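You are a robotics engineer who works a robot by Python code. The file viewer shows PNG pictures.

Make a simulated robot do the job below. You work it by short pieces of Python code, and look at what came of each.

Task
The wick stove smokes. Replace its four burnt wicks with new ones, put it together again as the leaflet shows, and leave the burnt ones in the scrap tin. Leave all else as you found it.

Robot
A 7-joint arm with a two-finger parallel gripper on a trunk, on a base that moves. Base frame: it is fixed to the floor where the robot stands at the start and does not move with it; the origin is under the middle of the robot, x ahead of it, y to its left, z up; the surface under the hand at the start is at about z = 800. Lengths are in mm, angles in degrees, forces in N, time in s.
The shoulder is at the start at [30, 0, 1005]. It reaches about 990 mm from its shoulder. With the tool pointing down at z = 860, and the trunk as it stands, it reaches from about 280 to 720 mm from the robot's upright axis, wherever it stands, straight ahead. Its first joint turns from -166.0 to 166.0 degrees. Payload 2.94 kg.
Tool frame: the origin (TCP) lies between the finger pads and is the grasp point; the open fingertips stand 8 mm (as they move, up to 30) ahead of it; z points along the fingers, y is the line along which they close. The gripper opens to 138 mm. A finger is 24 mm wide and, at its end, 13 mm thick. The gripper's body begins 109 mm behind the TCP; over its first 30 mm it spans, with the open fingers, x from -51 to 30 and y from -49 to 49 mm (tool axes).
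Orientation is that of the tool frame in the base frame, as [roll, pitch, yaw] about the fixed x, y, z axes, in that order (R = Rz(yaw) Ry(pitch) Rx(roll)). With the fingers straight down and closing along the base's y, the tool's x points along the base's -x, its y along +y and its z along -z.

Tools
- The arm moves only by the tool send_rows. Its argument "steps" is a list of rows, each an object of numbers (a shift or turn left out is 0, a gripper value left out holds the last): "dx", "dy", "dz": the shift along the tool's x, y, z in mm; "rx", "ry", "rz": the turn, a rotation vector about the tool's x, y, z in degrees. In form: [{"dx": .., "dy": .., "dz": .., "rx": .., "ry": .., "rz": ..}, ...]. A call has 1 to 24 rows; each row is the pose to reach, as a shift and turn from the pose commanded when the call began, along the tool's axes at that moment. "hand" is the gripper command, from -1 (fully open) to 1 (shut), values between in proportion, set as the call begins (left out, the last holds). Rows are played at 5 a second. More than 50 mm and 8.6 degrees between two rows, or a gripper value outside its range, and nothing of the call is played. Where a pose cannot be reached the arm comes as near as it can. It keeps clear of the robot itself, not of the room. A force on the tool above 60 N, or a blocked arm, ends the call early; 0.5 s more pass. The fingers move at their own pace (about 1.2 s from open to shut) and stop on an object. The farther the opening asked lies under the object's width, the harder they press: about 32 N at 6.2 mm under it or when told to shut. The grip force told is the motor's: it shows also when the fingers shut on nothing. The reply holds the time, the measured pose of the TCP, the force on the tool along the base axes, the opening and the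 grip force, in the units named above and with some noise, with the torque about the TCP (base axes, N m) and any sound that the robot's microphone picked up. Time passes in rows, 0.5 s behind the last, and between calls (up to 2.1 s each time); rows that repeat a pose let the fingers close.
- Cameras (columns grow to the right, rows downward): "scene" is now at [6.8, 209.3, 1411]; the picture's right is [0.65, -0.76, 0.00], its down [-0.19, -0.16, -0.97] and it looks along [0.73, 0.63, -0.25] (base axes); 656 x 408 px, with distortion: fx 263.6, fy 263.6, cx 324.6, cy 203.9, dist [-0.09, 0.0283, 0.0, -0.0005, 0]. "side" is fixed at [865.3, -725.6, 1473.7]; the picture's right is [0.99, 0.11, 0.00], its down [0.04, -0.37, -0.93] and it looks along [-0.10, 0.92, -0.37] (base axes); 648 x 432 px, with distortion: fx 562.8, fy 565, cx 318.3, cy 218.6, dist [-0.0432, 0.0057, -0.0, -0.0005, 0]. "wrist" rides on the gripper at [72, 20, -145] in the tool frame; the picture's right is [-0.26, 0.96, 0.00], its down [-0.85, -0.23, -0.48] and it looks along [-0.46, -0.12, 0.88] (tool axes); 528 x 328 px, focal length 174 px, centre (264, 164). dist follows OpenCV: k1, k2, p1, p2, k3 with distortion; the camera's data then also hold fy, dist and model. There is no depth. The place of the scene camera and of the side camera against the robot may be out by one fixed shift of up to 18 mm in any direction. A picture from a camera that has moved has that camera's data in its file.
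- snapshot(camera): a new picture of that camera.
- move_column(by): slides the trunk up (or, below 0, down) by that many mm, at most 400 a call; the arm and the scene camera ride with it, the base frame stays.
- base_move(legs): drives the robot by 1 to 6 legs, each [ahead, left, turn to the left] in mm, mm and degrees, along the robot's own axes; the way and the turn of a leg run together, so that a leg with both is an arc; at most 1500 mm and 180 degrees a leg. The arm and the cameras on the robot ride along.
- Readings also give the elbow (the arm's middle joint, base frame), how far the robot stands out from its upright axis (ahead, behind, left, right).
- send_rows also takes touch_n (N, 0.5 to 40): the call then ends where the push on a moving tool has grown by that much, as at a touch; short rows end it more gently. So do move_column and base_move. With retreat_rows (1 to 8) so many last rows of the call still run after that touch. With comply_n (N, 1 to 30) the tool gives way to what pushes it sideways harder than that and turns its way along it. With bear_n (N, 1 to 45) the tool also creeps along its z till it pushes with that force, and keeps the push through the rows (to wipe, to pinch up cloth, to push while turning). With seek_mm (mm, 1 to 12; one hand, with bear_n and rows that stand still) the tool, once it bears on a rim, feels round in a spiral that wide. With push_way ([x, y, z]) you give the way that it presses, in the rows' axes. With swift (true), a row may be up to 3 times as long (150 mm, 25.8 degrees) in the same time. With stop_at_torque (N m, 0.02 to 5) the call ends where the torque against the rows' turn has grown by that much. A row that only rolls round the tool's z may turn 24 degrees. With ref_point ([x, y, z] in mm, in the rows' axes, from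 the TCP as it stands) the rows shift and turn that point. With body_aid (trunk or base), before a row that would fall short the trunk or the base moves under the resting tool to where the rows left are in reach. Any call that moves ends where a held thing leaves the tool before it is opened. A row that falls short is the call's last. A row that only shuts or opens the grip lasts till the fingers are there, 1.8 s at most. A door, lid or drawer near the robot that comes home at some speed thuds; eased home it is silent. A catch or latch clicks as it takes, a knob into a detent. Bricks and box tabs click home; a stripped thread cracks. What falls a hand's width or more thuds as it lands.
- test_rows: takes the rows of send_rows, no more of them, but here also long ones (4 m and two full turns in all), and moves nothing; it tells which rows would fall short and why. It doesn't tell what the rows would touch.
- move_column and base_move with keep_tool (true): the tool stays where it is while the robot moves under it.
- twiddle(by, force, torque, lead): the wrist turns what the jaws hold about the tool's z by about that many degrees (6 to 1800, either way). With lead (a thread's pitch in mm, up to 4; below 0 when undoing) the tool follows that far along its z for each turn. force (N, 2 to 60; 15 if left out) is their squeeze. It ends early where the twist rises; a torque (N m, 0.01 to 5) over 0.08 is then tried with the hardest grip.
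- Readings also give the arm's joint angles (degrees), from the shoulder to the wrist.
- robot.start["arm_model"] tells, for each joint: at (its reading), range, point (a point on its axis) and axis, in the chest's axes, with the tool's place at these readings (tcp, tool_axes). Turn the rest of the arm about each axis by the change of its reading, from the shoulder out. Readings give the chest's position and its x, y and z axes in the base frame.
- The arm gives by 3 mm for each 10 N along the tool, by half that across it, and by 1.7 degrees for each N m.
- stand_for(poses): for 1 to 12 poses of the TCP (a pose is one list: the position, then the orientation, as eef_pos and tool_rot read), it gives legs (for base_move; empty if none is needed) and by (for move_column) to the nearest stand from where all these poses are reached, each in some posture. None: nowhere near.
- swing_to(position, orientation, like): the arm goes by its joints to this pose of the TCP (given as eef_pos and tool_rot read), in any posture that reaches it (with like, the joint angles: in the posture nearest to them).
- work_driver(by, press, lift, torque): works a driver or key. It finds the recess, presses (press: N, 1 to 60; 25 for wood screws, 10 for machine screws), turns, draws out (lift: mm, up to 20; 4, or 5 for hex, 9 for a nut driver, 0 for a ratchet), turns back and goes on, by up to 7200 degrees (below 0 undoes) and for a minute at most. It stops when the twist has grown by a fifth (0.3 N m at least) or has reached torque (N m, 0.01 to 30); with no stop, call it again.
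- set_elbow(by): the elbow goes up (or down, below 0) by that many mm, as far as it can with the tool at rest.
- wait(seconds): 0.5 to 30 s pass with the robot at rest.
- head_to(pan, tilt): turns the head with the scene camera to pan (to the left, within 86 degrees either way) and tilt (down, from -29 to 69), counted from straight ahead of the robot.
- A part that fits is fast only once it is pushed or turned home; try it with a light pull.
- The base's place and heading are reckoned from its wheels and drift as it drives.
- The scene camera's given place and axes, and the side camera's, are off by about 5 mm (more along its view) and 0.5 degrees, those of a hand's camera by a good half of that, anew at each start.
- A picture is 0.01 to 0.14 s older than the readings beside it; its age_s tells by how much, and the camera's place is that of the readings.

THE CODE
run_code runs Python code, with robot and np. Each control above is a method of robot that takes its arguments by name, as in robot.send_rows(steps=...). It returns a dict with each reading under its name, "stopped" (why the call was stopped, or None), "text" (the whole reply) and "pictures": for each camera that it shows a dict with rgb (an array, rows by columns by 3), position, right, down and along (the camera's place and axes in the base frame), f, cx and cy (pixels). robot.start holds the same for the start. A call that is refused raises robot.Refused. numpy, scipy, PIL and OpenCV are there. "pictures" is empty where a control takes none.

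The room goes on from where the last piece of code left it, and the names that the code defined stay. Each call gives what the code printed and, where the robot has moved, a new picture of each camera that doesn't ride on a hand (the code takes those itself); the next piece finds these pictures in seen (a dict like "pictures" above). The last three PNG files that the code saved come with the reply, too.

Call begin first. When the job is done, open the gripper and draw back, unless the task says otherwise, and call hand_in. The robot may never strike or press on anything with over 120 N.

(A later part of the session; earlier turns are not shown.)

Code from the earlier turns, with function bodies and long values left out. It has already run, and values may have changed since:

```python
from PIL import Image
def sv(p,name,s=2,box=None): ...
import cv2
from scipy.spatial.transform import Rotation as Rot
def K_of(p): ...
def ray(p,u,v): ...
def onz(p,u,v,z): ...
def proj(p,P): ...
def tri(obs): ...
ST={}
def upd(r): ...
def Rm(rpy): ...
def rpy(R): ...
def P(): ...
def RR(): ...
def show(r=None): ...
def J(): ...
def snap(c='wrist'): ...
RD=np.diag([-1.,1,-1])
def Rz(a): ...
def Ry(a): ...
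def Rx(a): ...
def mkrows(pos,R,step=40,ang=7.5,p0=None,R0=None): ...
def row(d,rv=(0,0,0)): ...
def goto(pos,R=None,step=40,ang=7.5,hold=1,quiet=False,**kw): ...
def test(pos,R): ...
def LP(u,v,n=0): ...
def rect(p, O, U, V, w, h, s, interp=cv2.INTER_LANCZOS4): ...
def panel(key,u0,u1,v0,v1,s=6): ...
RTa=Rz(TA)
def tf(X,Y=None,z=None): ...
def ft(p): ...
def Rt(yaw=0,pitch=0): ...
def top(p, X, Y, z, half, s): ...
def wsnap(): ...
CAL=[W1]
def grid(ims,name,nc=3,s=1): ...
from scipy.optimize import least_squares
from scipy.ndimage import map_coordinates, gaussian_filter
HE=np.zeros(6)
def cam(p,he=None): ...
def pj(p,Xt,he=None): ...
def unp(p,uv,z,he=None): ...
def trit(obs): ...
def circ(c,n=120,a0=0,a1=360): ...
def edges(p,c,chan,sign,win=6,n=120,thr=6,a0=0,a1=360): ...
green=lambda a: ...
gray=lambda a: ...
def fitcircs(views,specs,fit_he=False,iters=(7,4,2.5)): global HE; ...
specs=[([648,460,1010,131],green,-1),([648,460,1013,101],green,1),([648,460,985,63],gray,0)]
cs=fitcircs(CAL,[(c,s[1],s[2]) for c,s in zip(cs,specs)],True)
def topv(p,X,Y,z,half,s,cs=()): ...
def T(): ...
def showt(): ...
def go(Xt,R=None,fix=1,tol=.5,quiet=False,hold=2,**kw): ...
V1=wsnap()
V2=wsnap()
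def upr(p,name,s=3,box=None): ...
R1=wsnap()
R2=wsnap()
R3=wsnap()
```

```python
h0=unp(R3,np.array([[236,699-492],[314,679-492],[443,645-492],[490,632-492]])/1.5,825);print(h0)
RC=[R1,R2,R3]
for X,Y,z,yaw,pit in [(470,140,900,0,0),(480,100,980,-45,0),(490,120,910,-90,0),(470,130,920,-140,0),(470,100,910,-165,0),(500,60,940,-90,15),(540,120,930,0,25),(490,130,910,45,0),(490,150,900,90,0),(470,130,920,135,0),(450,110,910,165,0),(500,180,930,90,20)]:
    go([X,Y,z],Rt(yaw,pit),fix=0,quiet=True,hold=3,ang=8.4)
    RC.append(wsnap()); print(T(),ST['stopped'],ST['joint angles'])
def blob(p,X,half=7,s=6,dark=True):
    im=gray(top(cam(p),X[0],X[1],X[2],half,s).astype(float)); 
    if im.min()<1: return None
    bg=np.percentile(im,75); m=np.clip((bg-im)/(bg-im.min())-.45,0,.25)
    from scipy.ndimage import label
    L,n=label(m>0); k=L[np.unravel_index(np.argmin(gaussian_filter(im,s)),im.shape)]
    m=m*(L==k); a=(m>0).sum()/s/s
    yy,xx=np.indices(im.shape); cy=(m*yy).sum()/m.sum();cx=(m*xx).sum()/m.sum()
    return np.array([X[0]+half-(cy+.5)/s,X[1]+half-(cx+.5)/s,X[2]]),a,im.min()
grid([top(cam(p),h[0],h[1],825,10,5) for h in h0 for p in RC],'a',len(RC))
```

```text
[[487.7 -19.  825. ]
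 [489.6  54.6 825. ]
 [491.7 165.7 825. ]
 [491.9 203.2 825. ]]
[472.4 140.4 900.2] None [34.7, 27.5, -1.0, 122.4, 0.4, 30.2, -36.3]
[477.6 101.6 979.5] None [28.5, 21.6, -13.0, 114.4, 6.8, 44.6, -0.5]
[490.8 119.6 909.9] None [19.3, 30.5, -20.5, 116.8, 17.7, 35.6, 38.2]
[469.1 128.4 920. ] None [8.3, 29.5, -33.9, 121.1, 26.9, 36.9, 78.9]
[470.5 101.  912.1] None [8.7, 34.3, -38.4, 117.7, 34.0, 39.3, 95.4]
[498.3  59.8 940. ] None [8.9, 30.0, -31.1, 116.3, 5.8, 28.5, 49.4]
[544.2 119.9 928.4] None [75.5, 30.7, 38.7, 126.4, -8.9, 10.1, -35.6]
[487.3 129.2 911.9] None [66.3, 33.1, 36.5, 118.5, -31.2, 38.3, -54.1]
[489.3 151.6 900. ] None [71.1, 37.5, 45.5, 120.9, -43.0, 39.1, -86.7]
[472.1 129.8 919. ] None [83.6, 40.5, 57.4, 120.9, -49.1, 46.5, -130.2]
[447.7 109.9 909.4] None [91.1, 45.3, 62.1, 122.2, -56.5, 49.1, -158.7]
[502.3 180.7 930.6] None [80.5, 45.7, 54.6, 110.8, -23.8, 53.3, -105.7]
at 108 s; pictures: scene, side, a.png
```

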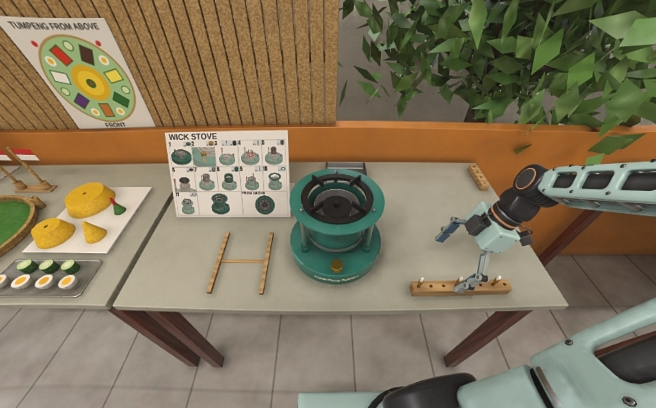

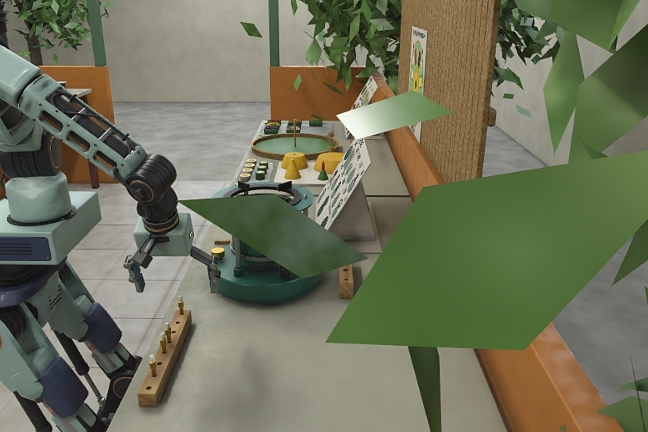

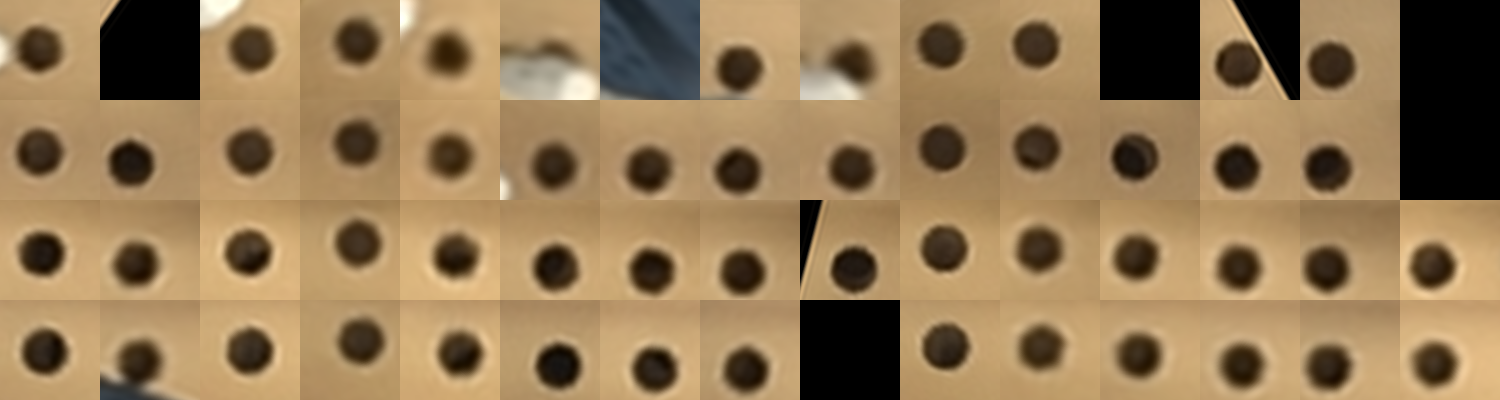

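```python
bad={(0,1),(0,5),(0,6),(0,8),(0,11),(0,12),(0,14),(1,14),(3,1),(3,8)}
OBS=[]
for k,h in enumerate(h0):
    for i,p in enumerate(RC):
        if (k,i) in bad: continue
        b=blob(p,h+np.array([-1,1,0]),8)
        if b is None: continue
        OBS.append((k,i,pj(p,b[0])[0]))
def res(x):
    he=x[:6];H=x[6:].reshape(-1,3)
    return np.concatenate([pj(RC[i],H[k],he)[0]-uv for k,i,uv in OBS]+[he/np.array([3,3,3,.3,.3,.3])*.2])
s=least_squares(res,np.r_[HE,h0.ravel()],loss='soft_l1',f_scale=.5)
print(np.round(s.x[:6],2).tolist());print(s.x[6:].reshape(-1,3));print(np.sqrt(np.mean(s.fun**2)))
e=s.fun[:-6].reshape(-1,2)
for i in range(len(RC)): print(i,[np.round(e[j],1).tolist() for j,o in enumerate(OBS) if o[1]==i])
```

```text
[-0.82, -1.45, 0.44, 0.34, 0.53, -0.16]
[[487.5 -13.5 830.8]
 [488.   57.6 830.2]
 [488.7 165.6 829.8]
 [488.9 201.7 829.8]]
0.45352630267238137
0 [[-0.7, -0.6], [-0.9, -0.6], [-0.8, -0.5], [-0.9, -0.5]]
1 [[-0.1, 1.0], [-0.2, 0.9]]
2 [[0.8, -0.1], [0.5, -0.1], [0.1, 0.1], [-0.0, 0.2]]
3 [[0.6, -0.2], [0.4, -0.5], [0.6, -0.8], [0.7, -0.8]]
4 [[0.3, 0.2], [0.1, 0.2], [0.1, 0.2], [0.1, 0.1]]
5 [[0.0, 0.3], [0.1, 0.3], [0.2, 0.2]]
6 [[-0.2, 0.4], [-0.2, 0.3], [-0.2, 0.2]]
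7 [[-0.2, 0.1], [0.2, 0.1], [-0.1, -0.0], [-0.3, -0.0]]
8 [[0.8, -0.2]]
9 [[-0.2, 0.2], [-0.3, 0.1], [-0.0, -0.0], [0.1, 0.0]]
10 [[-0.0, 0.0], [-0.2, -0.2], [-0.1, -0.1], [-0.3, -0.1]]
11 [[0.1, 0.2], [0.2, 0.1], [0.2, 0.2]]
12 [[-0.7, 0.7], [-0.6, 0.4], [-0.5, 0.4]]
13 [[0.3, -0.4], [1.1, -0.9], [1.2, -1.0], [1.1, -1.0]]
14 [[-0.4, 0.1], [-0.4, 0.2]]
at 108 s; pictures: none, as the robot has not moved
```

```python
HE=s.x[:6].copy(); HOLES=s.x[6:].reshape(-1,3).copy()
print(fitcircs(CAL,[(c,sp[1],sp[2]) for c,sp in zip(cs,specs)]))
def hand_for(w): return 1-2*w/138.
def grip(w,n=6,quiet=False):
    r=upd(robot.send_rows(steps=[row((0,0,0))]*n,hand=float(np.clip(hand_for(w),-1,1))))
    if not quiet: showt()
    return r
def mv(d,step=40,hold=1,quiet=False,**kw):
    # relative move in table frame
    dd=RR().T@tf(np.array(d,float)); n=int(max(1,np.ceil(np.linalg.norm(dd)/step))); assert n+hold<=24
    rows=[row(dd*(i+1)/n) for i in range(n)]; rows+=[rows[-1]]*hold
    r=upd(robot.send_rows(steps=rows,**kw))
    if not quiet: showt()
    return r
go([600,100,940],Rt(0),fix=0,ang=8.4)
go([630,100,825],Rt(0))
mv([0,0,-25],step=1.5,touch_n=2,hold=0)
mv([0,0,35],quiet=True)
FT={}
for w in (50,10):
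    grip(w); FT[w]=wsnap()
    mv([0,0,-24],step=1.5,touch_n=2,hold=0)
    mv([0,0,12],quiet=True)
```

```text
med res 0.58 2081
[array([ 650.5,  463.2, 1019.2,  125.6]), array([ 650.9,  463.2, 1023.1,   95.8])]
t 110.6 T [599.2  98.6 940. ] e [-0.  -0.1 -0.3] F [-0.1 -0.3 -0.1] Tq [-0.04, -0.04, -0.01] w 138.1 gf 0.1 stop None ['mean force: [-0.06, -0.41, 0.41]']
t 112.4 T [629.2  99.6 824.9] e [ 0.1 -0.3 -0.1] F [-0.2  0.1 -0.2] Tq [0.02, -0.0, -0.01] w 138.1 gf 0.1 stop None ['mean force: [-0.32, -0.1, 0.01]']
t 115.8 T [630.3 100.1 809.2] e [-0.  -0.3 -0.1] F [ 0.6 -0.3  0.5] Tq [-0.05, 0.01, -0.01] w 138.1 gf 0.1 stop stopped in row 15: the force on the tool changed by as much as was asked; the commanded pose now lies on the row's line, as far along as the tool got ["stopped in row 15: the force on the tool changed by as much as was asked; the commanded pose now lies on the row's line, as far along as the tool got"]
t 118.7 T [627.9  95.3 842.9] e [ 0.1 -0.3 -0.1] F [ 0.5  0.7 -0.2] Tq [0.02, -0.02, 0.01] w 50.2 gf 0.1 stop None ['mean force: [-0.08, 0.01, -0.12]']
t 121.6 T [629.2  97.4 828.7] e [ 0.1 -0.3 -0.1] F [ 0.2 -0.8  0. ] Tq [-0.0, -0.03, 0.0] w 50.2 gf 0.0 stop stopped in row 12: the force on the tool changed by as much as was asked; the commanded pose now lies on the row's line, as far along as the tool got ["stopped in row 12: the force on the tool changed by as much as was asked; the commanded pose now lies on the row's line, as far along as the tool got"]
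t 124.0 T [627.1  97.4 842.4] e [ 0.1 -0.3 -0.1] F [ 0.1 -0.3  0.4] Tq [0.01, -0.0, 0.0] w 10.4 gf 0.1 stop None ['mean force: [0.15, -0.01, 0.04]']
t 127.0 T [630.4  99.  828.4] e [ 0.1 -0.3 -0.1] F [ 0.  -0.8 -0.6] Tq [-0.03, -0.04, 0.0] w 10.4 gf 0.0 stop stopped in row 12: the force on the tool changed by as much as was asked; the commanded pose now lies on the row's line, as far along as the tool got ["stopped in row 12: the force on the tool changed by as much as was asked; the commanded pose now lies on the row's line, as far along as the tool got"]
at 128 s; pictures: scene, side
```

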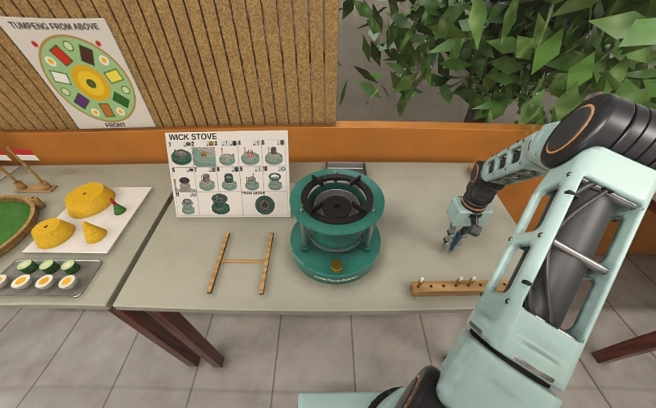

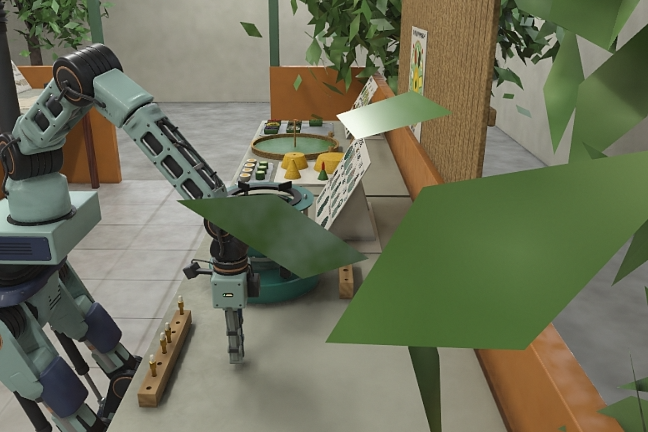

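```python
def markfing(p,w,ext=28,s=4,box=(170,60,370,260)):
    im=np.array(Image.fromarray(p['rgb']).crop(box).resize(((box[2]-box[0])*s,(box[3]-box[1])*s),Image.LANCZOS))
    for sy in(-1,1):
        for sx in(-1,1):
            X=ft(p['tp']+p['tR']@np.array([12*sx,sy*w/2,ext])); u,v=pj(p,X)[0]
            cv2.drawMarker(im,(int((u+.5-box[0])*s),int((v+.5-box[1])*s)),(255,0,0),0,9)
    return im
grid([markfing(FT[50],50.2),markfing(FT[10],10.4)],'a',2)
for d in [(0,0,20),(0,0,20),(0,0,-5),(0,0,-5),(0,0,-10),(0,0,0),(1,0,0),(1,0,0),(1,0,0),(-1,0,0),(-1,0,0),(-1,0,0),(0,1,0),(0,1,0),(0,1,0),(0,-1,0),(0,-1,0),(0,-1,0),(0,0,10),(0,0,-10)]:
    mv(d,step=10,hold=2,quiet=True); print(d,T(),ST['tool_rot'],ST['chest position'],ST['joint angles'])
```

```text
(0, 0, 20) [627.7  98.8 859.2] [179.9, 0.3, -173.8] [74.9, 387.1, 1154.1] [42.0, 50.1, 17.7, 88.8, -19.2, 43.9, -16.4]
(0, 0, 20) [631.1  98.4 879.5] [179.9, 0.3, -173.8] [74.9, 387.0, 1154.1] [42.2, 48.4, 18.2, 88.3, -18.5, 46.1, -16.9]
(0, 0, -5) [630.5  98.4 873.9] [179.9, 0.3, -173.8] [74.8, 387.1, 1154.1] [42.1, 48.8, 18.0, 88.3, -18.6, 45.6, -16.9]
(0, 0, -5) [630.3  97.6 869.6] [179.9, 0.3, -173.8] [74.8, 387.1, 1154.1] [42.1, 49.3, 17.9, 88.4, -18.8, 45.0, -16.9]
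(0, 0, -10) [630.4  98.4 860.2] [179.9, 0.3, -173.8] [74.8, 387.1, 1154.1] [41.8, 50.3, 17.5, 88.3, -19.0, 44.2, -16.7]
(0, 0, 0) [630.5  98.4 860.5] [179.9, 0.3, -173.8] [74.8, 387.1, 1154.1] [41.8, 50.2, 17.5, 88.4, -19.0, 44.1, -16.7]
(1, 0, 0) [630.5  98.4 860.5] [179.9, 0.3, -173.8] [74.8, 387.1, 1154.1] [41.8, 50.2, 17.5, 88.4, -19.0, 44.1, -16.7]
(1, 0, 0) [631.1  99.6 860.3] [179.9, 0.3, -173.8] [74.8, 387.1, 1154.1] [41.6, 50.4, 17.5, 88.0, -19.0, 44.3, -16.5]
(1, 0, 0) [632.6  99.1 860.7] [179.9, 0.3, -173.8] [74.8, 387.1, 1154.1] [41.6, 50.6, 17.5, 87.7, -18.9, 44.5, -16.6]
(-1, 0, 0) [631.6  97.9 861.4] [179.9, 0.3, -173.8] [74.9, 387.1, 1154.1] [41.7, 50.3, 17.5, 87.9, -18.9, 44.4, -16.7]
(-1, 0, 0) [631.2  98.2 859.5] [179.9, 0.3, -173.8] [74.8, 387.1, 1154.1] [41.7, 50.3, 17.5, 88.2, -18.9, 44.2, -16.7]
(-1, 0, 0) [630.2  97.1 860.4] [179.9, 0.3, -173.8] [74.9, 387.1, 1154.1] [41.9, 50.1, 17.5, 88.5, -18.9, 44.1, -16.7]
(0, 1, 0) [628.5 100.  860.9] [179.9, 0.3, -173.8] [74.9, 387.1, 1154.1] [41.8, 49.9, 17.5, 88.9, -18.9, 43.9, -16.6]
(0, 1, 0) [628.5  98.8 859.6] [179.9, 0.3, -173.8] [74.8, 387.1, 1154.1] [41.8, 50.0, 17.4, 88.9, -19.0, 43.8, -16.6]
(0, 1, 0) [629.8  99.6 860. ] [179.9, 0.3, -173.8] [74.8, 387.1, 1154.1] [41.6, 50.0, 17.4, 88.9, -18.9, 43.8, -16.4]
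(0, -1, 0) [629.6  98.6 859.6] [179.9, 0.3, -173.8] [74.8, 387.1, 1154.1] [41.7, 50.1, 17.4, 88.7, -18.9, 43.9, -16.6]
(0, -1, 0) [629.1  98.8 859.6] [179.9, 0.3, -173.8] [74.8, 387.1, 1154.1] [41.8, 50.2, 17.4, 88.6, -18.9, 43.9, -16.7]
(0, -1, 0) [629.4  98.  860.2] [179.9, 0.3, -173.8] [74.8, 387.1, 1154.1] [41.9, 50.1, 17.4, 88.5, -18.9, 44.1, -16.8]
(0, 0, 10) [629.9  97.8 869.6] [179.9, 0.3, -173.8] [74.9, 387.1, 1154.1] [42.0, 49.1, 17.7, 88.6, -18.6, 45.0, -17.0]
(0, 0, -10) [628.7  98.1 860.1] [179.9, 0.3, -173.8] [74.8, 387.1, 1154.1] [41.8, 50.2, 17.3, 88.5, -18.8, 44.0, -16.8]
at 143 s; pictures: scene, side, a.png
```

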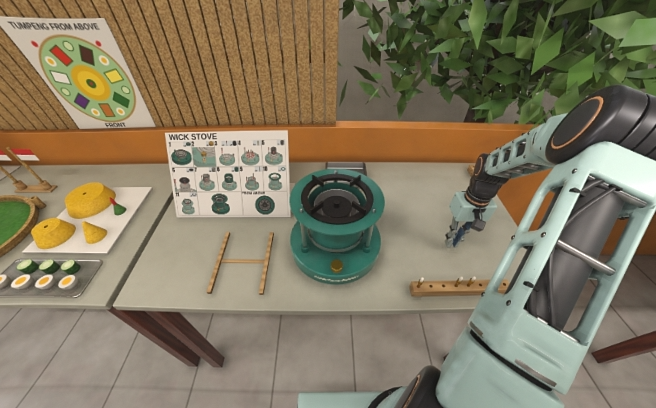

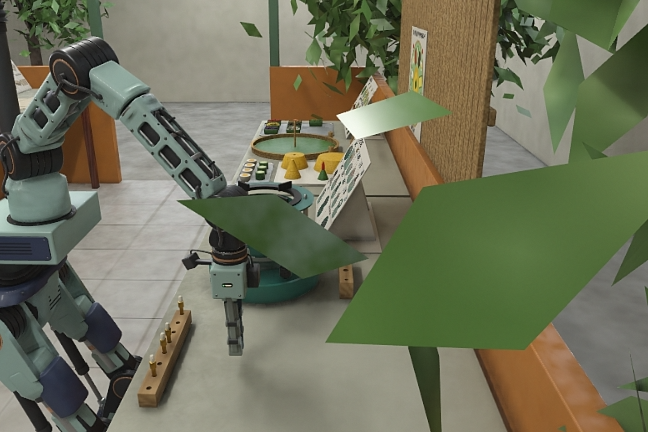

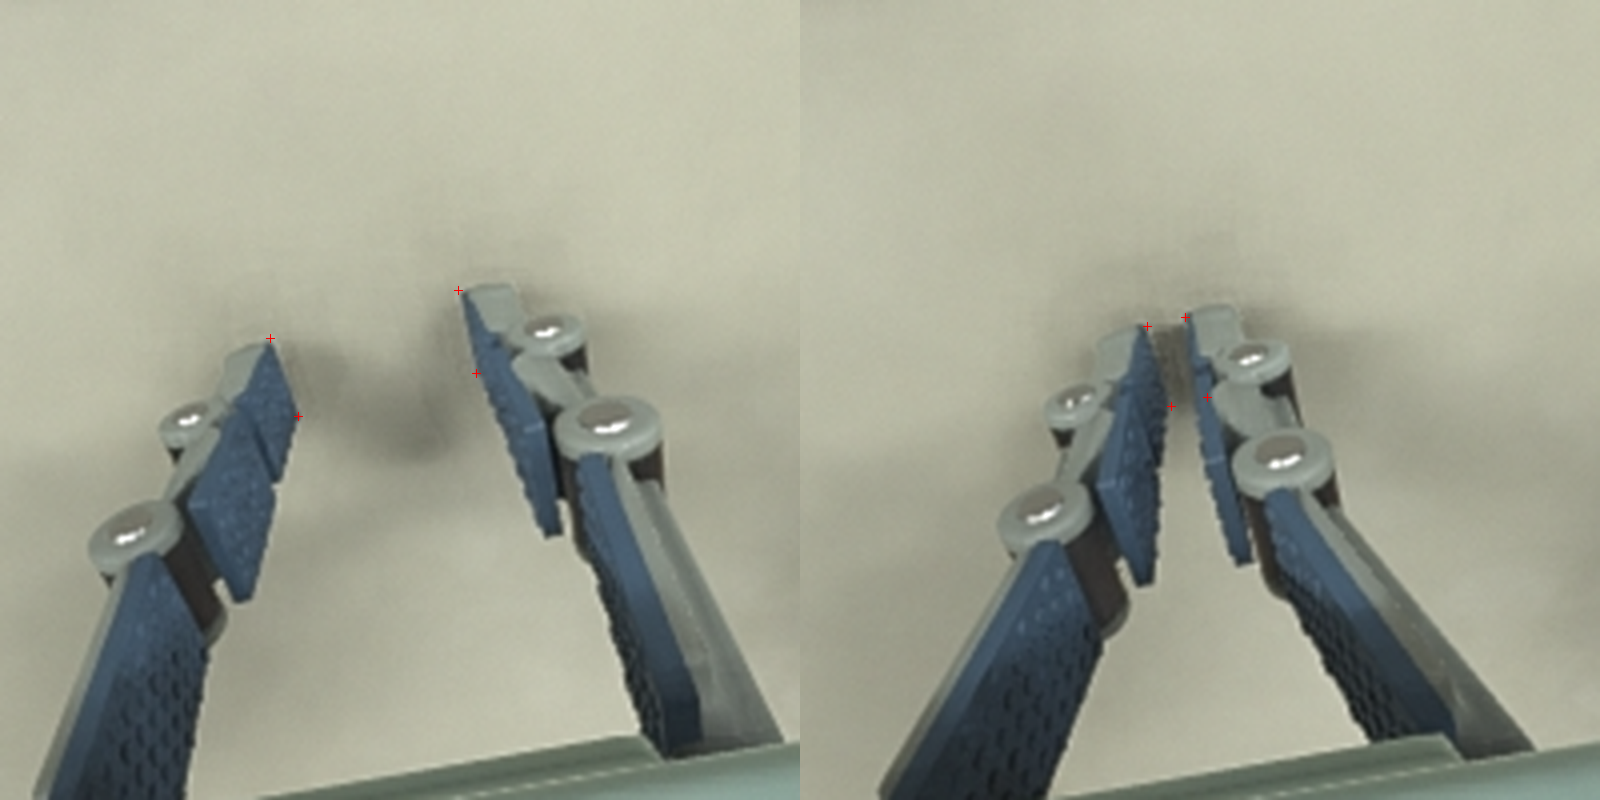

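```python
go([600,150,1130],Rt(0),fix=0,quiet=True)
grip(138,quiet=True)
A=[]
for X,Y,z,yaw in [(650,463,1100,0),(620,490,1085,45),(690,500,1090,45),(650,463,1090,110),(640,440,1090,-60),(597,516,1100,45)]:
    go([X,Y,z],Rt(yaw),fix=0,quiet=True,hold=3,ang=8.4); A.append(wsnap())
cs=fitcircs(A,[([650.5,463.2,1019.2,125.6],green,-1),([650.9,463.2,1023.1,95.8],green,1)]);print(cs)
grid([topv(p,650.6,463,1041,135,2) for p in A],'a')
```

```text
med res 0.46 1245
[array([ 651.5,  463.9, 1017.5,  126.4]), array([ 651.3,  463.8, 1022.2,   96.1])]
at 163 s; pictures: scene, side, a.png
```

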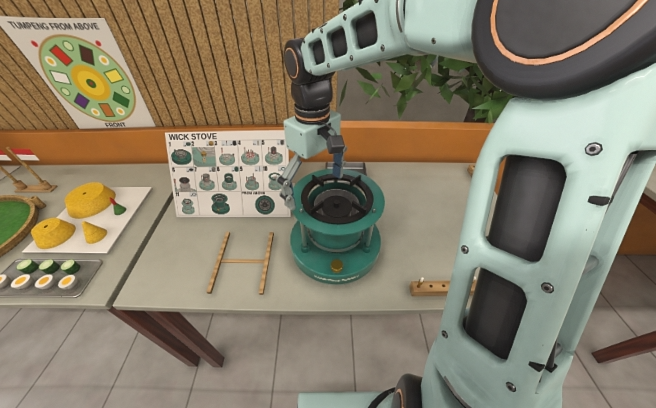

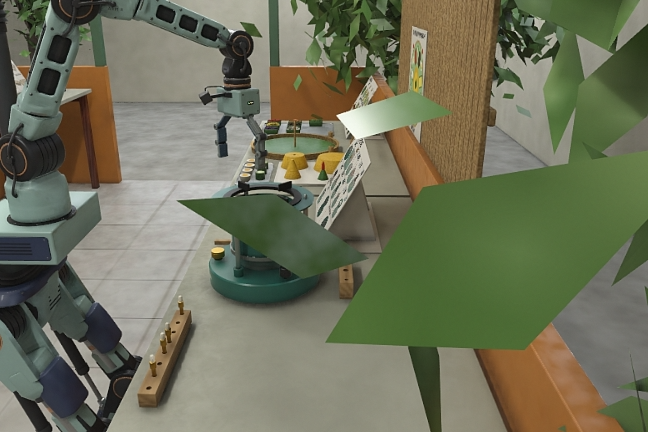

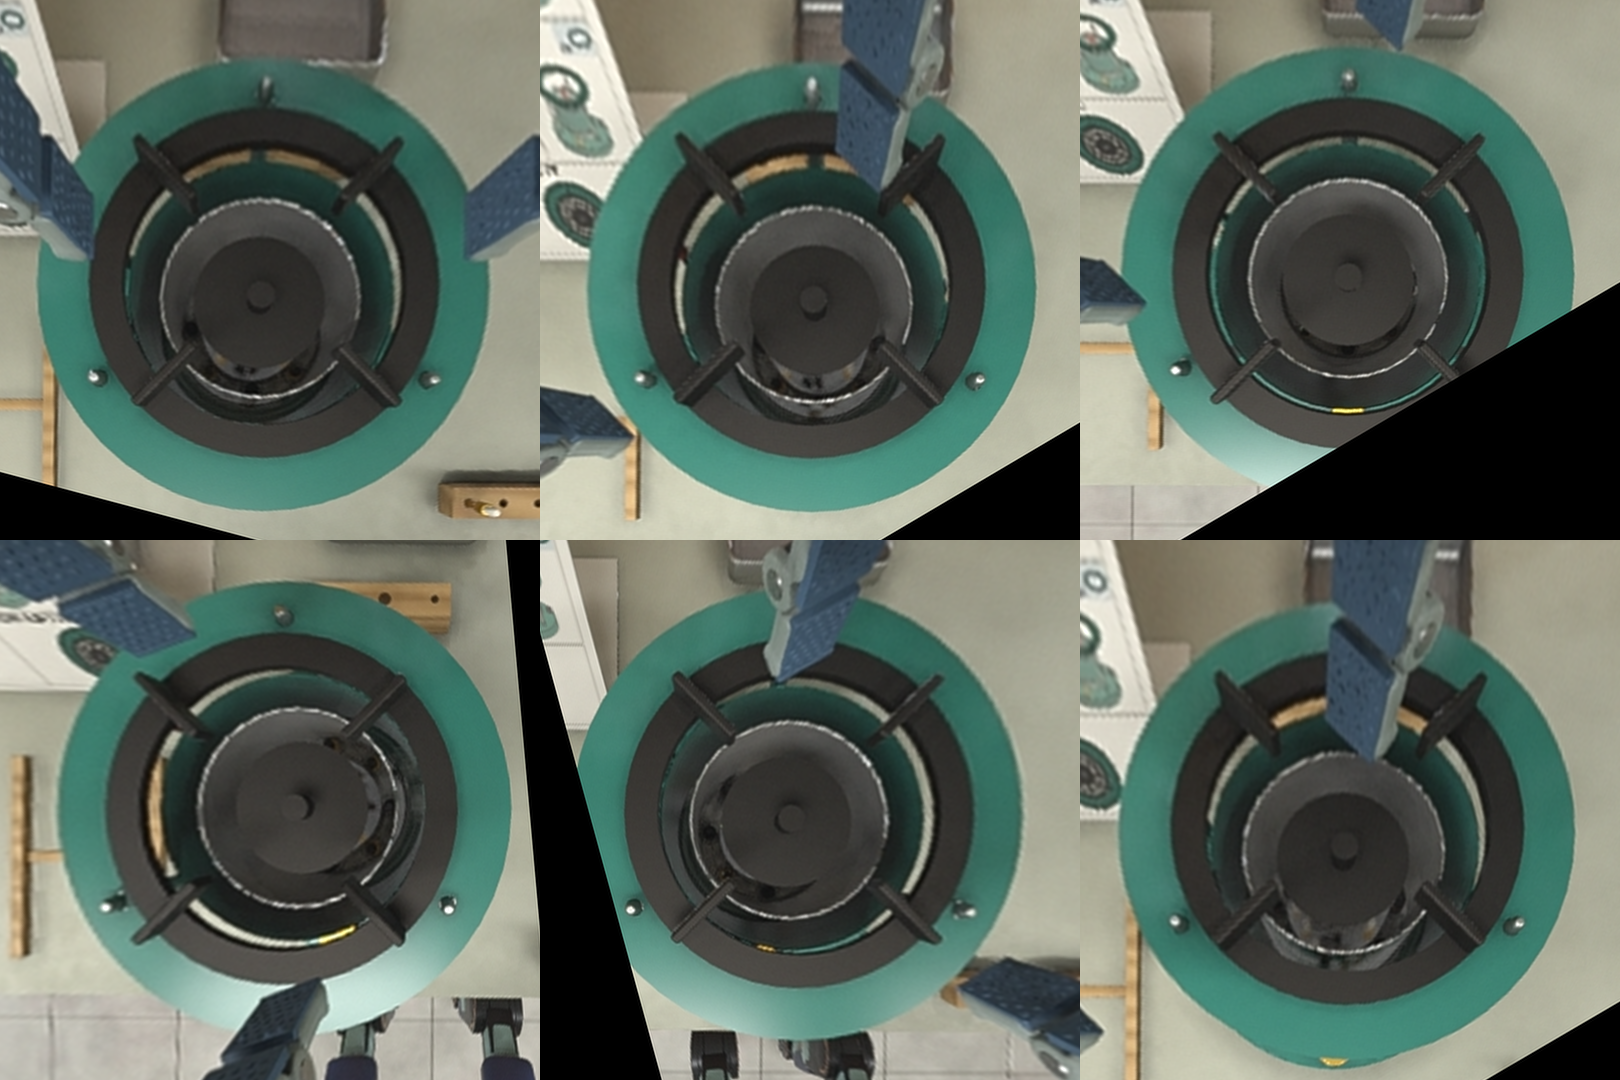

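```python
SC=np.array([651.4,463.8])
grip(58,quiet=True)
go([599.2,515.7,1085],Rt(45),fix=2)
go([599.2,515.7,1053],Rt(45),fix=2,step=5,touch_n=4)
w=wsnap();sv(w,'w',4,(130,40,400,260))
```

```text
t 167.8 T [ 599.6  515.6 1085.2] e [-0.1 -0.7 45. ] F [ 0.7  0.  -0.2] Tq [0.02, -0.0, 0.04] w 57.7 gf 0.0 stop None ['mean force: [-0.24, -0.09, 0.15]']
t 171.4 T [ 598.2  514.1 1053.8] e [-0.1  0.  45.4] F [-0.8  0.2  0.2] Tq [0.01, -0.02, -0.01] w 57.7 gf 0.0 stop None ['mean force: [-0.14, -0.64, -0.17]']
at 171 s; pictures: scene, side, w.png
```

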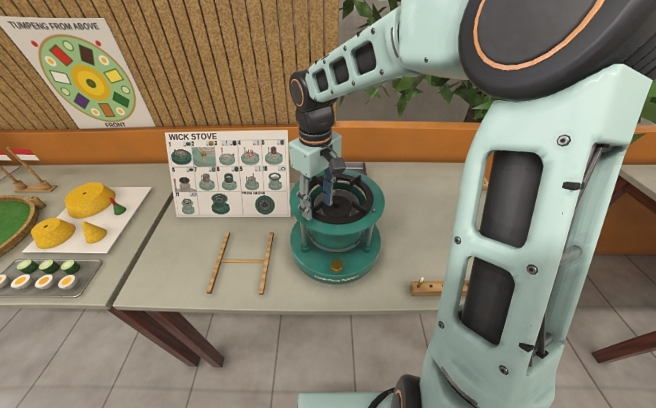

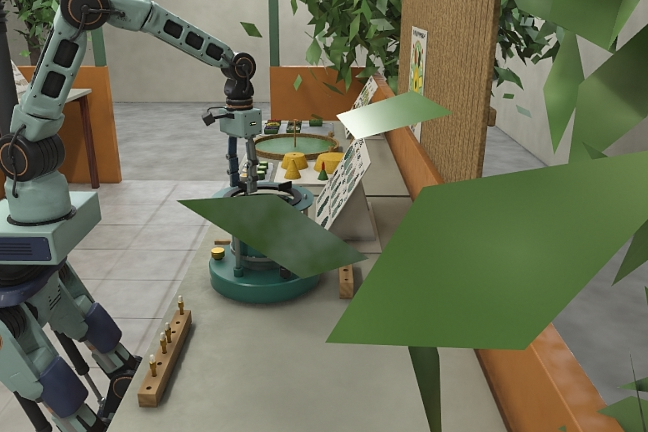

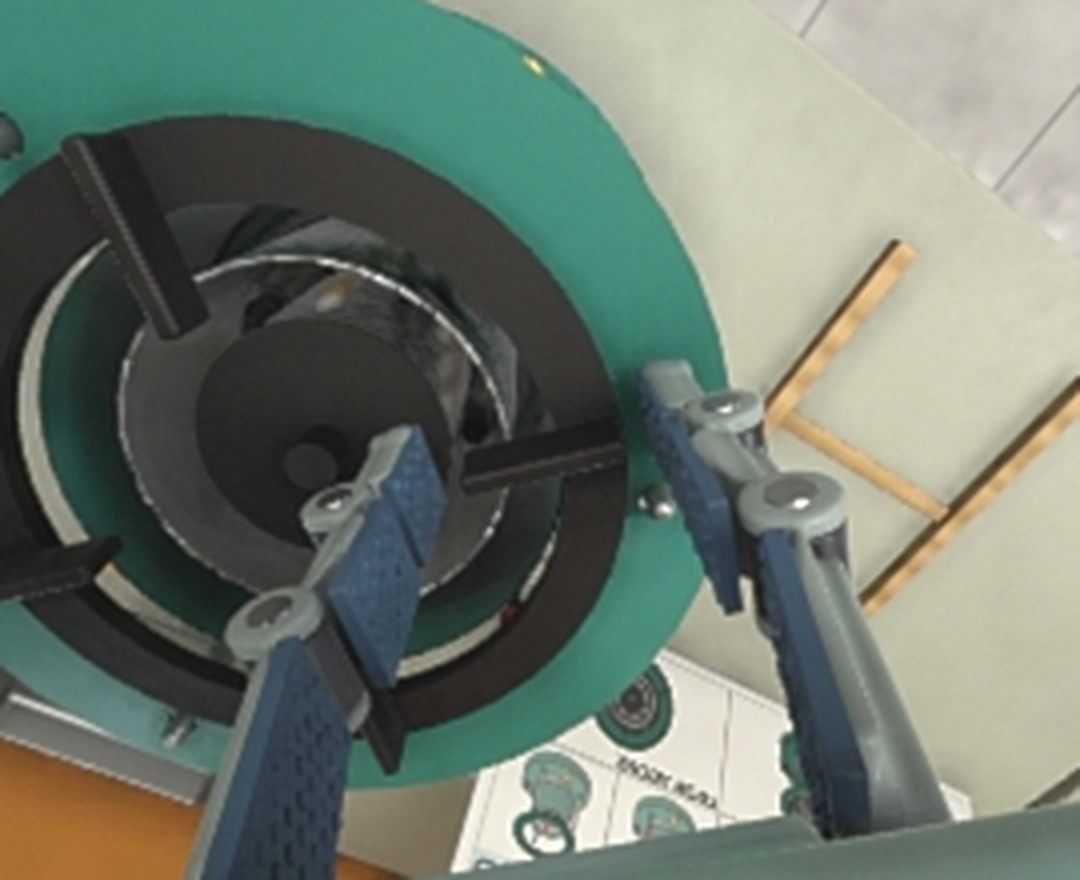

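```python
CMD={'p':P(),'R':RR(),'n':1}
def resetcmd(): CMD.update(p=P(),R=RR(),n=1)
def send(steps,**kw):
    r=upd(robot.send_rows(steps=steps,**kw))
    if r['stopped'] or any(k in kw for k in('comply_n','bear_n','seek_mm','body_aid')): resetcmd(); return r
    l=steps[-1]; d=np.array([l['dx'],l['dy'],l['dz']]); rv=np.array([l['rx'],l['ry'],l['rz']])
    pp=CMD['p']+CMD['R']@d; Rp=CMD['R']@Rot.from_rotvec(rv,degrees=True).as_matrix()
    L=np.linalg.norm(d)
    if L<.05 and np.linalg.norm(rv)<.05: return r
    CMD['n']=min(CMD['n']+1,4) if L<120 else 2
    g=1/CMD['n']
    if np.linalg.norm(P()-pp)>7: print('!! off command by',ft(P()-pp))
    CMD['p']=pp+g*(P()-pp); CMD['R']=Rot.from_rotvec(.35*Rot.from_matrix(RR()@Rp.T).as_rotvec()).as_matrix()@Rp
    return r
def goto(pos,R=None,step=40,ang=7.5,hold=1,quiet=False,**kw):
    for it in range(8):
        d,rv,n=mkrows(pos,R,step,ang,CMD['p'],CMD['R'])
        m=min(n,24-hold)
        rows=[row(d*(i+1)/n,rv*(i+1)/n) for i in range(m)]
        if m==n: rows+=[rows[-1]]*hold
        r=send(rows,**kw)
        if r['stopped'] or m==n: break
    return r
def go(Xt,R=None,fix=0,tol=.7,quiet=False,hold=2,**kw):
    R=CMD['R'] if R is None else R; Xt=np.array(Xt,float)
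    r=goto(tf(Xt),R,hold=hold,**kw)
    for i in range(fix):
        if r['stopped']: break
        e=Xt-T()
        if np.linalg.norm(e[:2])<tol and abs(e[2])<1.5*tol and Rot.from_matrix(RR().T@R).magnitude()<np.radians(.4): break
        r=goto(tf(Xt+.3*e),R,hold=2,**kw)
    if not quiet or r['stopped']: showt()
    return r
def TC(): return ft(CMD['p'])
def mv(d,quiet=False,hold=1,**kw): return go(TC()+np.array(d,float),None,quiet=quiet,hold=hold,**kw)
def grip(w,n=6,quiet=False):
    r=send([row((0,0,0))]*n,hand=float(np.clip(hand_for(w),-1,1)))
    if not quiet: showt()
    return r
def meanF(t=1.0):
    r=upd(robot.wait(seconds=t)); F=ft(r.get('mean force',r['wrist_force'])); return F
go([599.2,515.7,1053],Rt(45),fix=3)
grip(44,quiet=True); grip(0)
TRIV_PICK=T().copy()
mv([0,0,6],step=1.5,hold=4)
w=wsnap();TRW=w;sv(w,'w',3)
```

```text
t 174.3 T [ 599.9  515.6 1050.8] e [-0.  -0.1 44.8] F [0.3 0.1 0.5] Tq [0.04, -0.01, -0.03] w 57.7 gf 0.0 stop None ['mean force: [-0.01, -0.16, -0.05]']
t 177.7 T [ 599.8  515.7 1050.8] e [ 0.1 -0.1 44.8] F [ 0.2 -0.1  0.2] Tq [0.02, 0.01, 0.03] w 42.9 gf 31.9 stop None ['mean force: [-0.29, 0.09, 0.27]']
t 179.4 T [ 600.5  516.6 1056.6] e [ 0.5  0.  44.7] F [-0.   0.5 -2.7] Tq [0.16, 0.12, 0.03] w 42.9 gf 31.7 stop None ['mean force: [0.02, -0.08, -2.9]']
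at 179 s; pictures: scene, side, w.png
```

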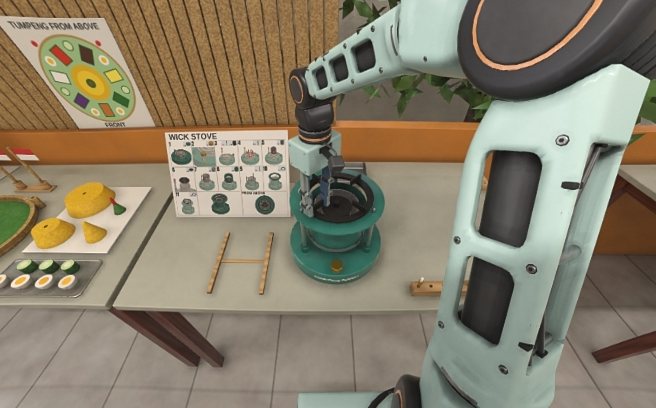

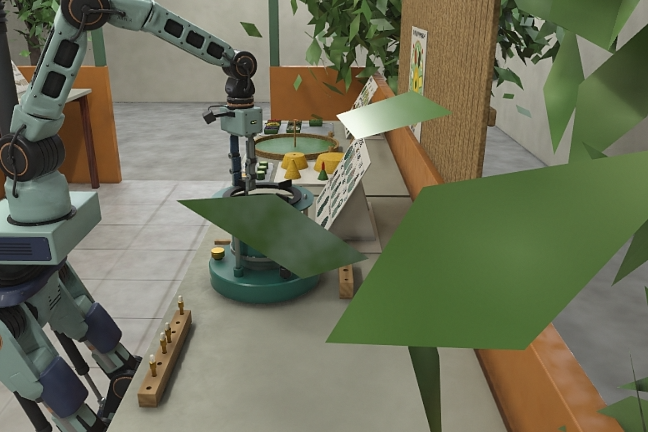

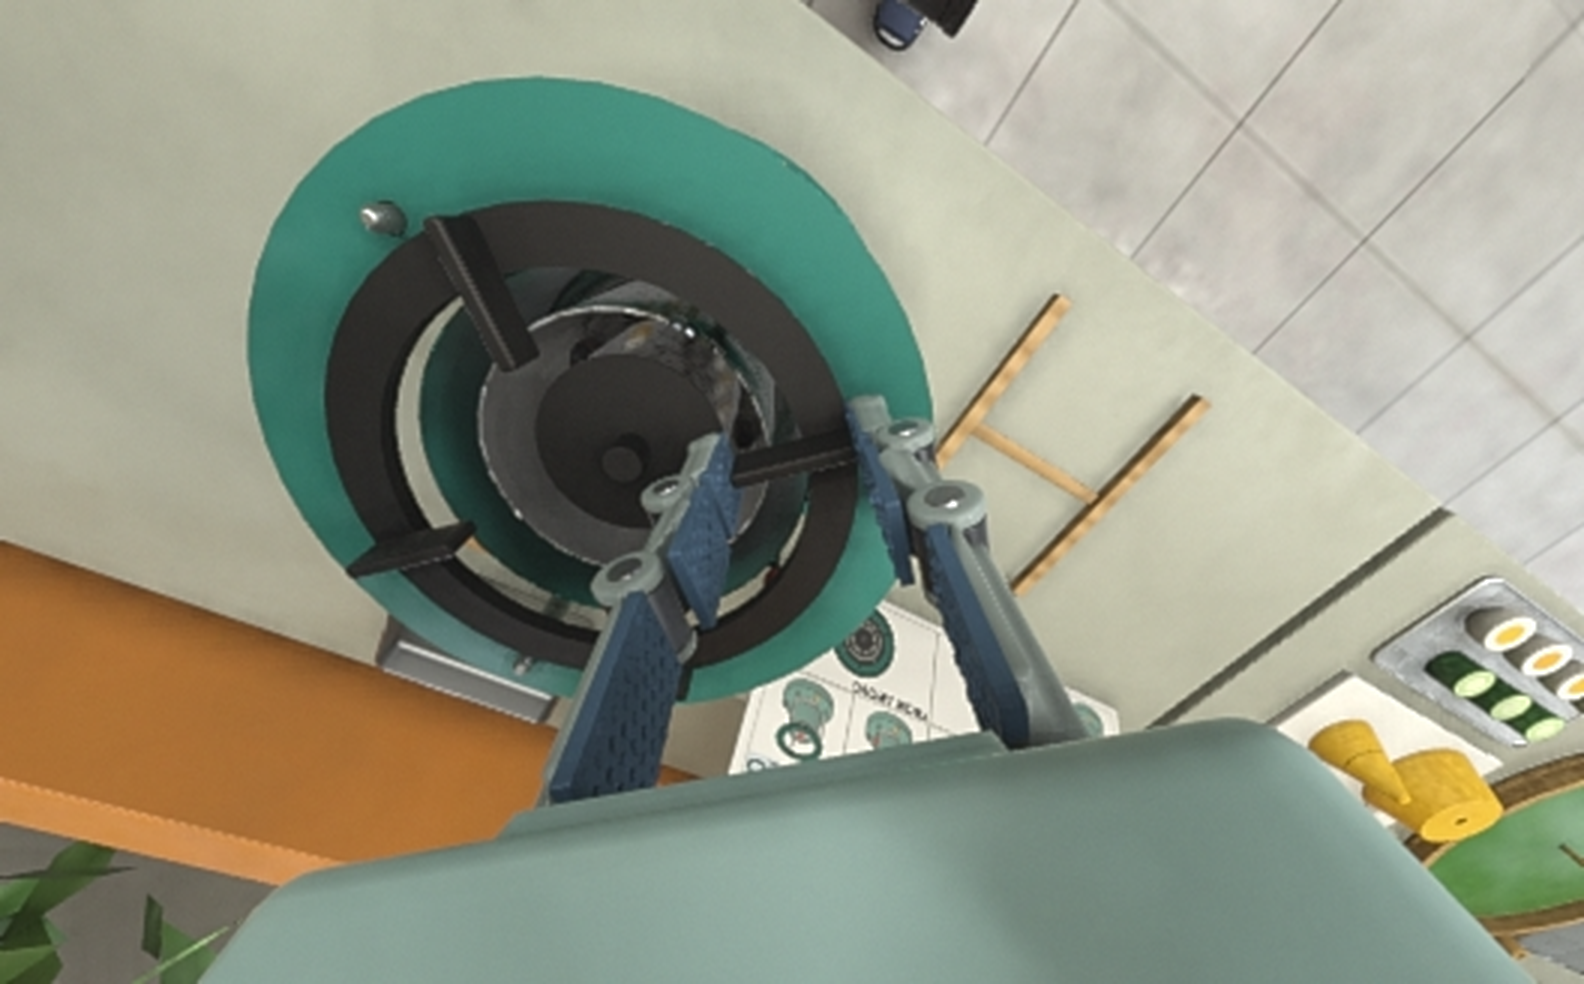

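```python
mv([0,0,12],step=2,hold=3)
mv([0,0,35],step=6,hold=3)
w=wsnap();sv(w,'w',2)
sv(snap('side'),'d',6,(190,130,340,230));sv(snap('scene'),'s',6,(270,140,410,260))
```

```text
t 181.3 T [ 600.2  512.9 1069. ] e [ 0.1  0.  44.8] F [ 0.2  0.5 -1.4] Tq [0.15, 0.14, 0.0] w 42.9 gf 31.8 stop None ['mean force: [-0.17, 0.12, -2.75]']
t 183.2 T [ 598.9  515.4 1103.2] e [ 0.1  0.  44.8] F [ 0.4 -0.1 -2.3] Tq [0.18, 0.18, -0.08] w 42.9 gf 31.5 stop None ['mean force: [0.09, 0.09, -2.97]']
at 183 s; pictures: scene, side, w.png, d.png, s.png
```

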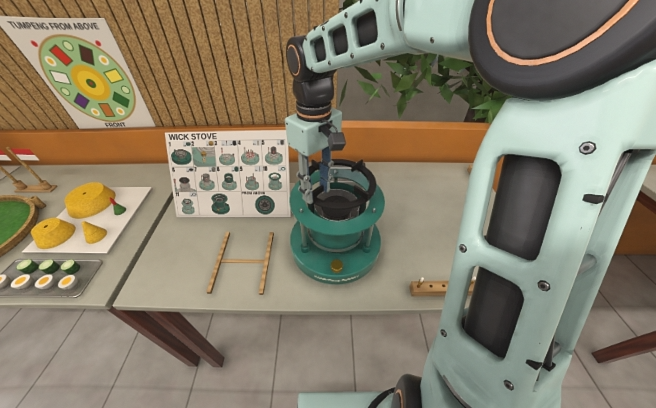

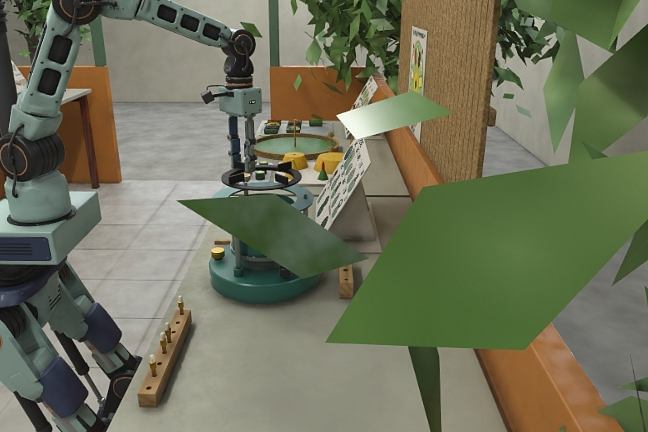

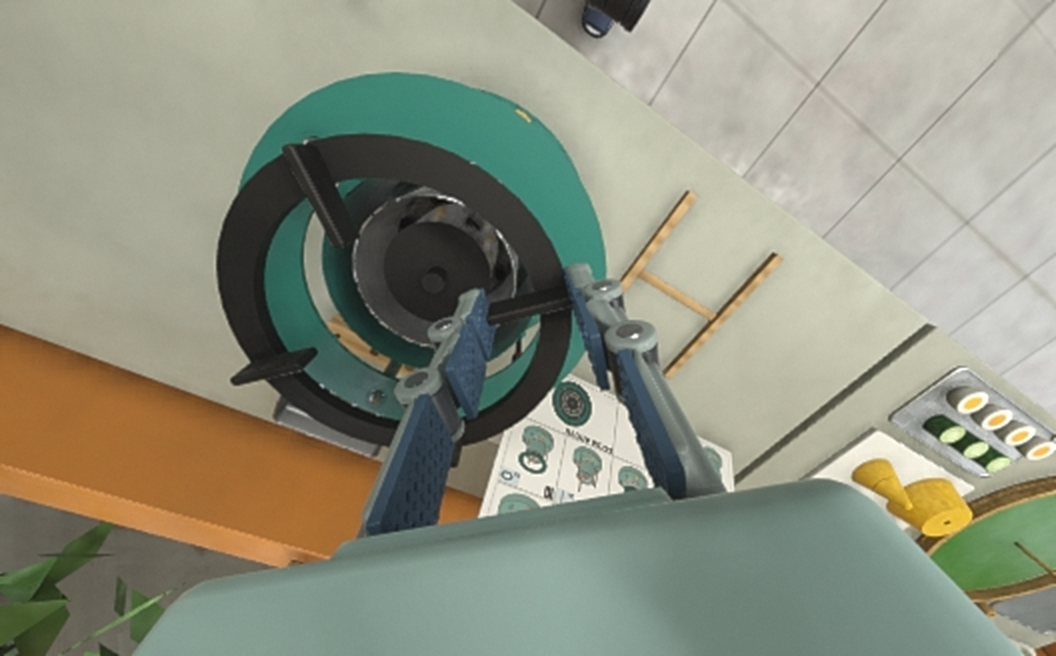

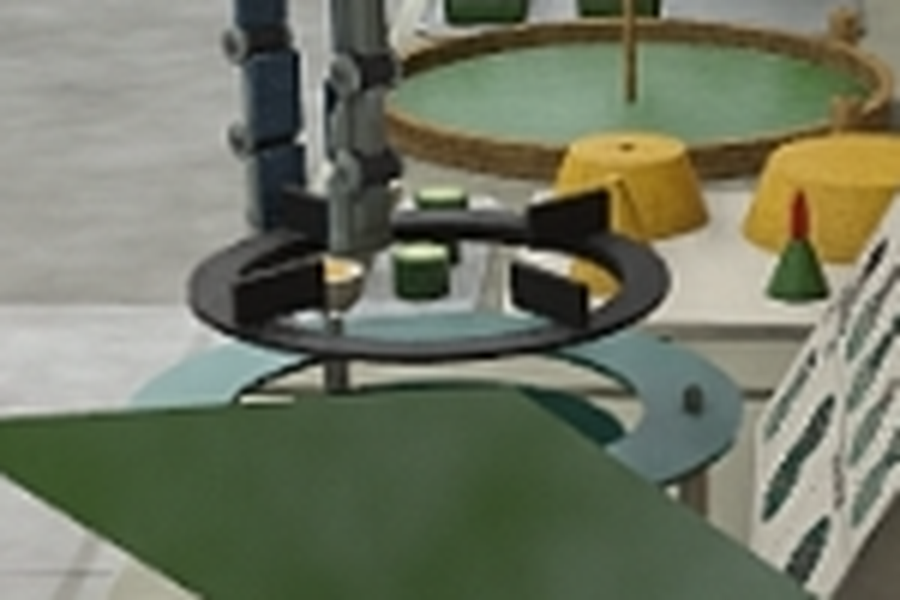

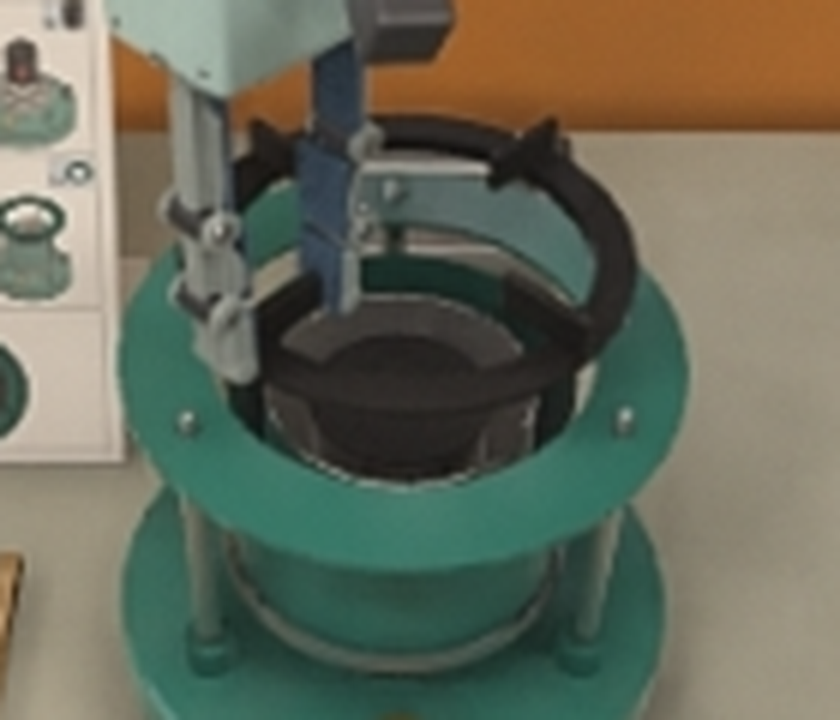

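```python
go([599,250,1103],Rt(45),step=25,quiet=True)
go([600,-25,900],Rt(45),step=25)
go([600,-25,855],Rt(45),step=10,fix=1)
w=wsnap();sv(w,'w',2)
mv([0,0,-25],step=1.2,touch_n=2.5,hold=0)
print(meanF())
```

```text
t 189.4 T [602.6 -26.5 903.2] e [-0.2  0.3 44.9] F [-0.2  0.  -2.8] Tq [0.15, 0.13, -0.01] w 42.9 gf 31.9 stop None ['mean force: [0.03, -0.2, -3.18]']
t 191.6 T [601.3 -22.8 855.1] e [ 0.2  0.  45. ] F [ 0.6 -0.1 -2.7] Tq [0.19, 0.19, 0.0] w 42.9 gf 32.1 stop None ['mean force: [0.13, 0.14, -3.11]']
t 195.4 T [600.  -24.6 837.5] e [ 0.  -0.1 45. ] F [-0.7 -0.4 -2.4] Tq [0.06, 0.08, -0.01] w 42.9 gf 31.9 stop stopped in row 17: the force on the tool changed by as much as was asked; the commanded pose now lies on the row's line, as far along as the tool got ["stopped in row 17: the force on the tool changed by as much as was asked; the commanded pose now lies on the row's line, as far along as the tool got"]
[-0.3 -0.1 -2.5]
at 196 s; pictures: scene, side, w.png
```

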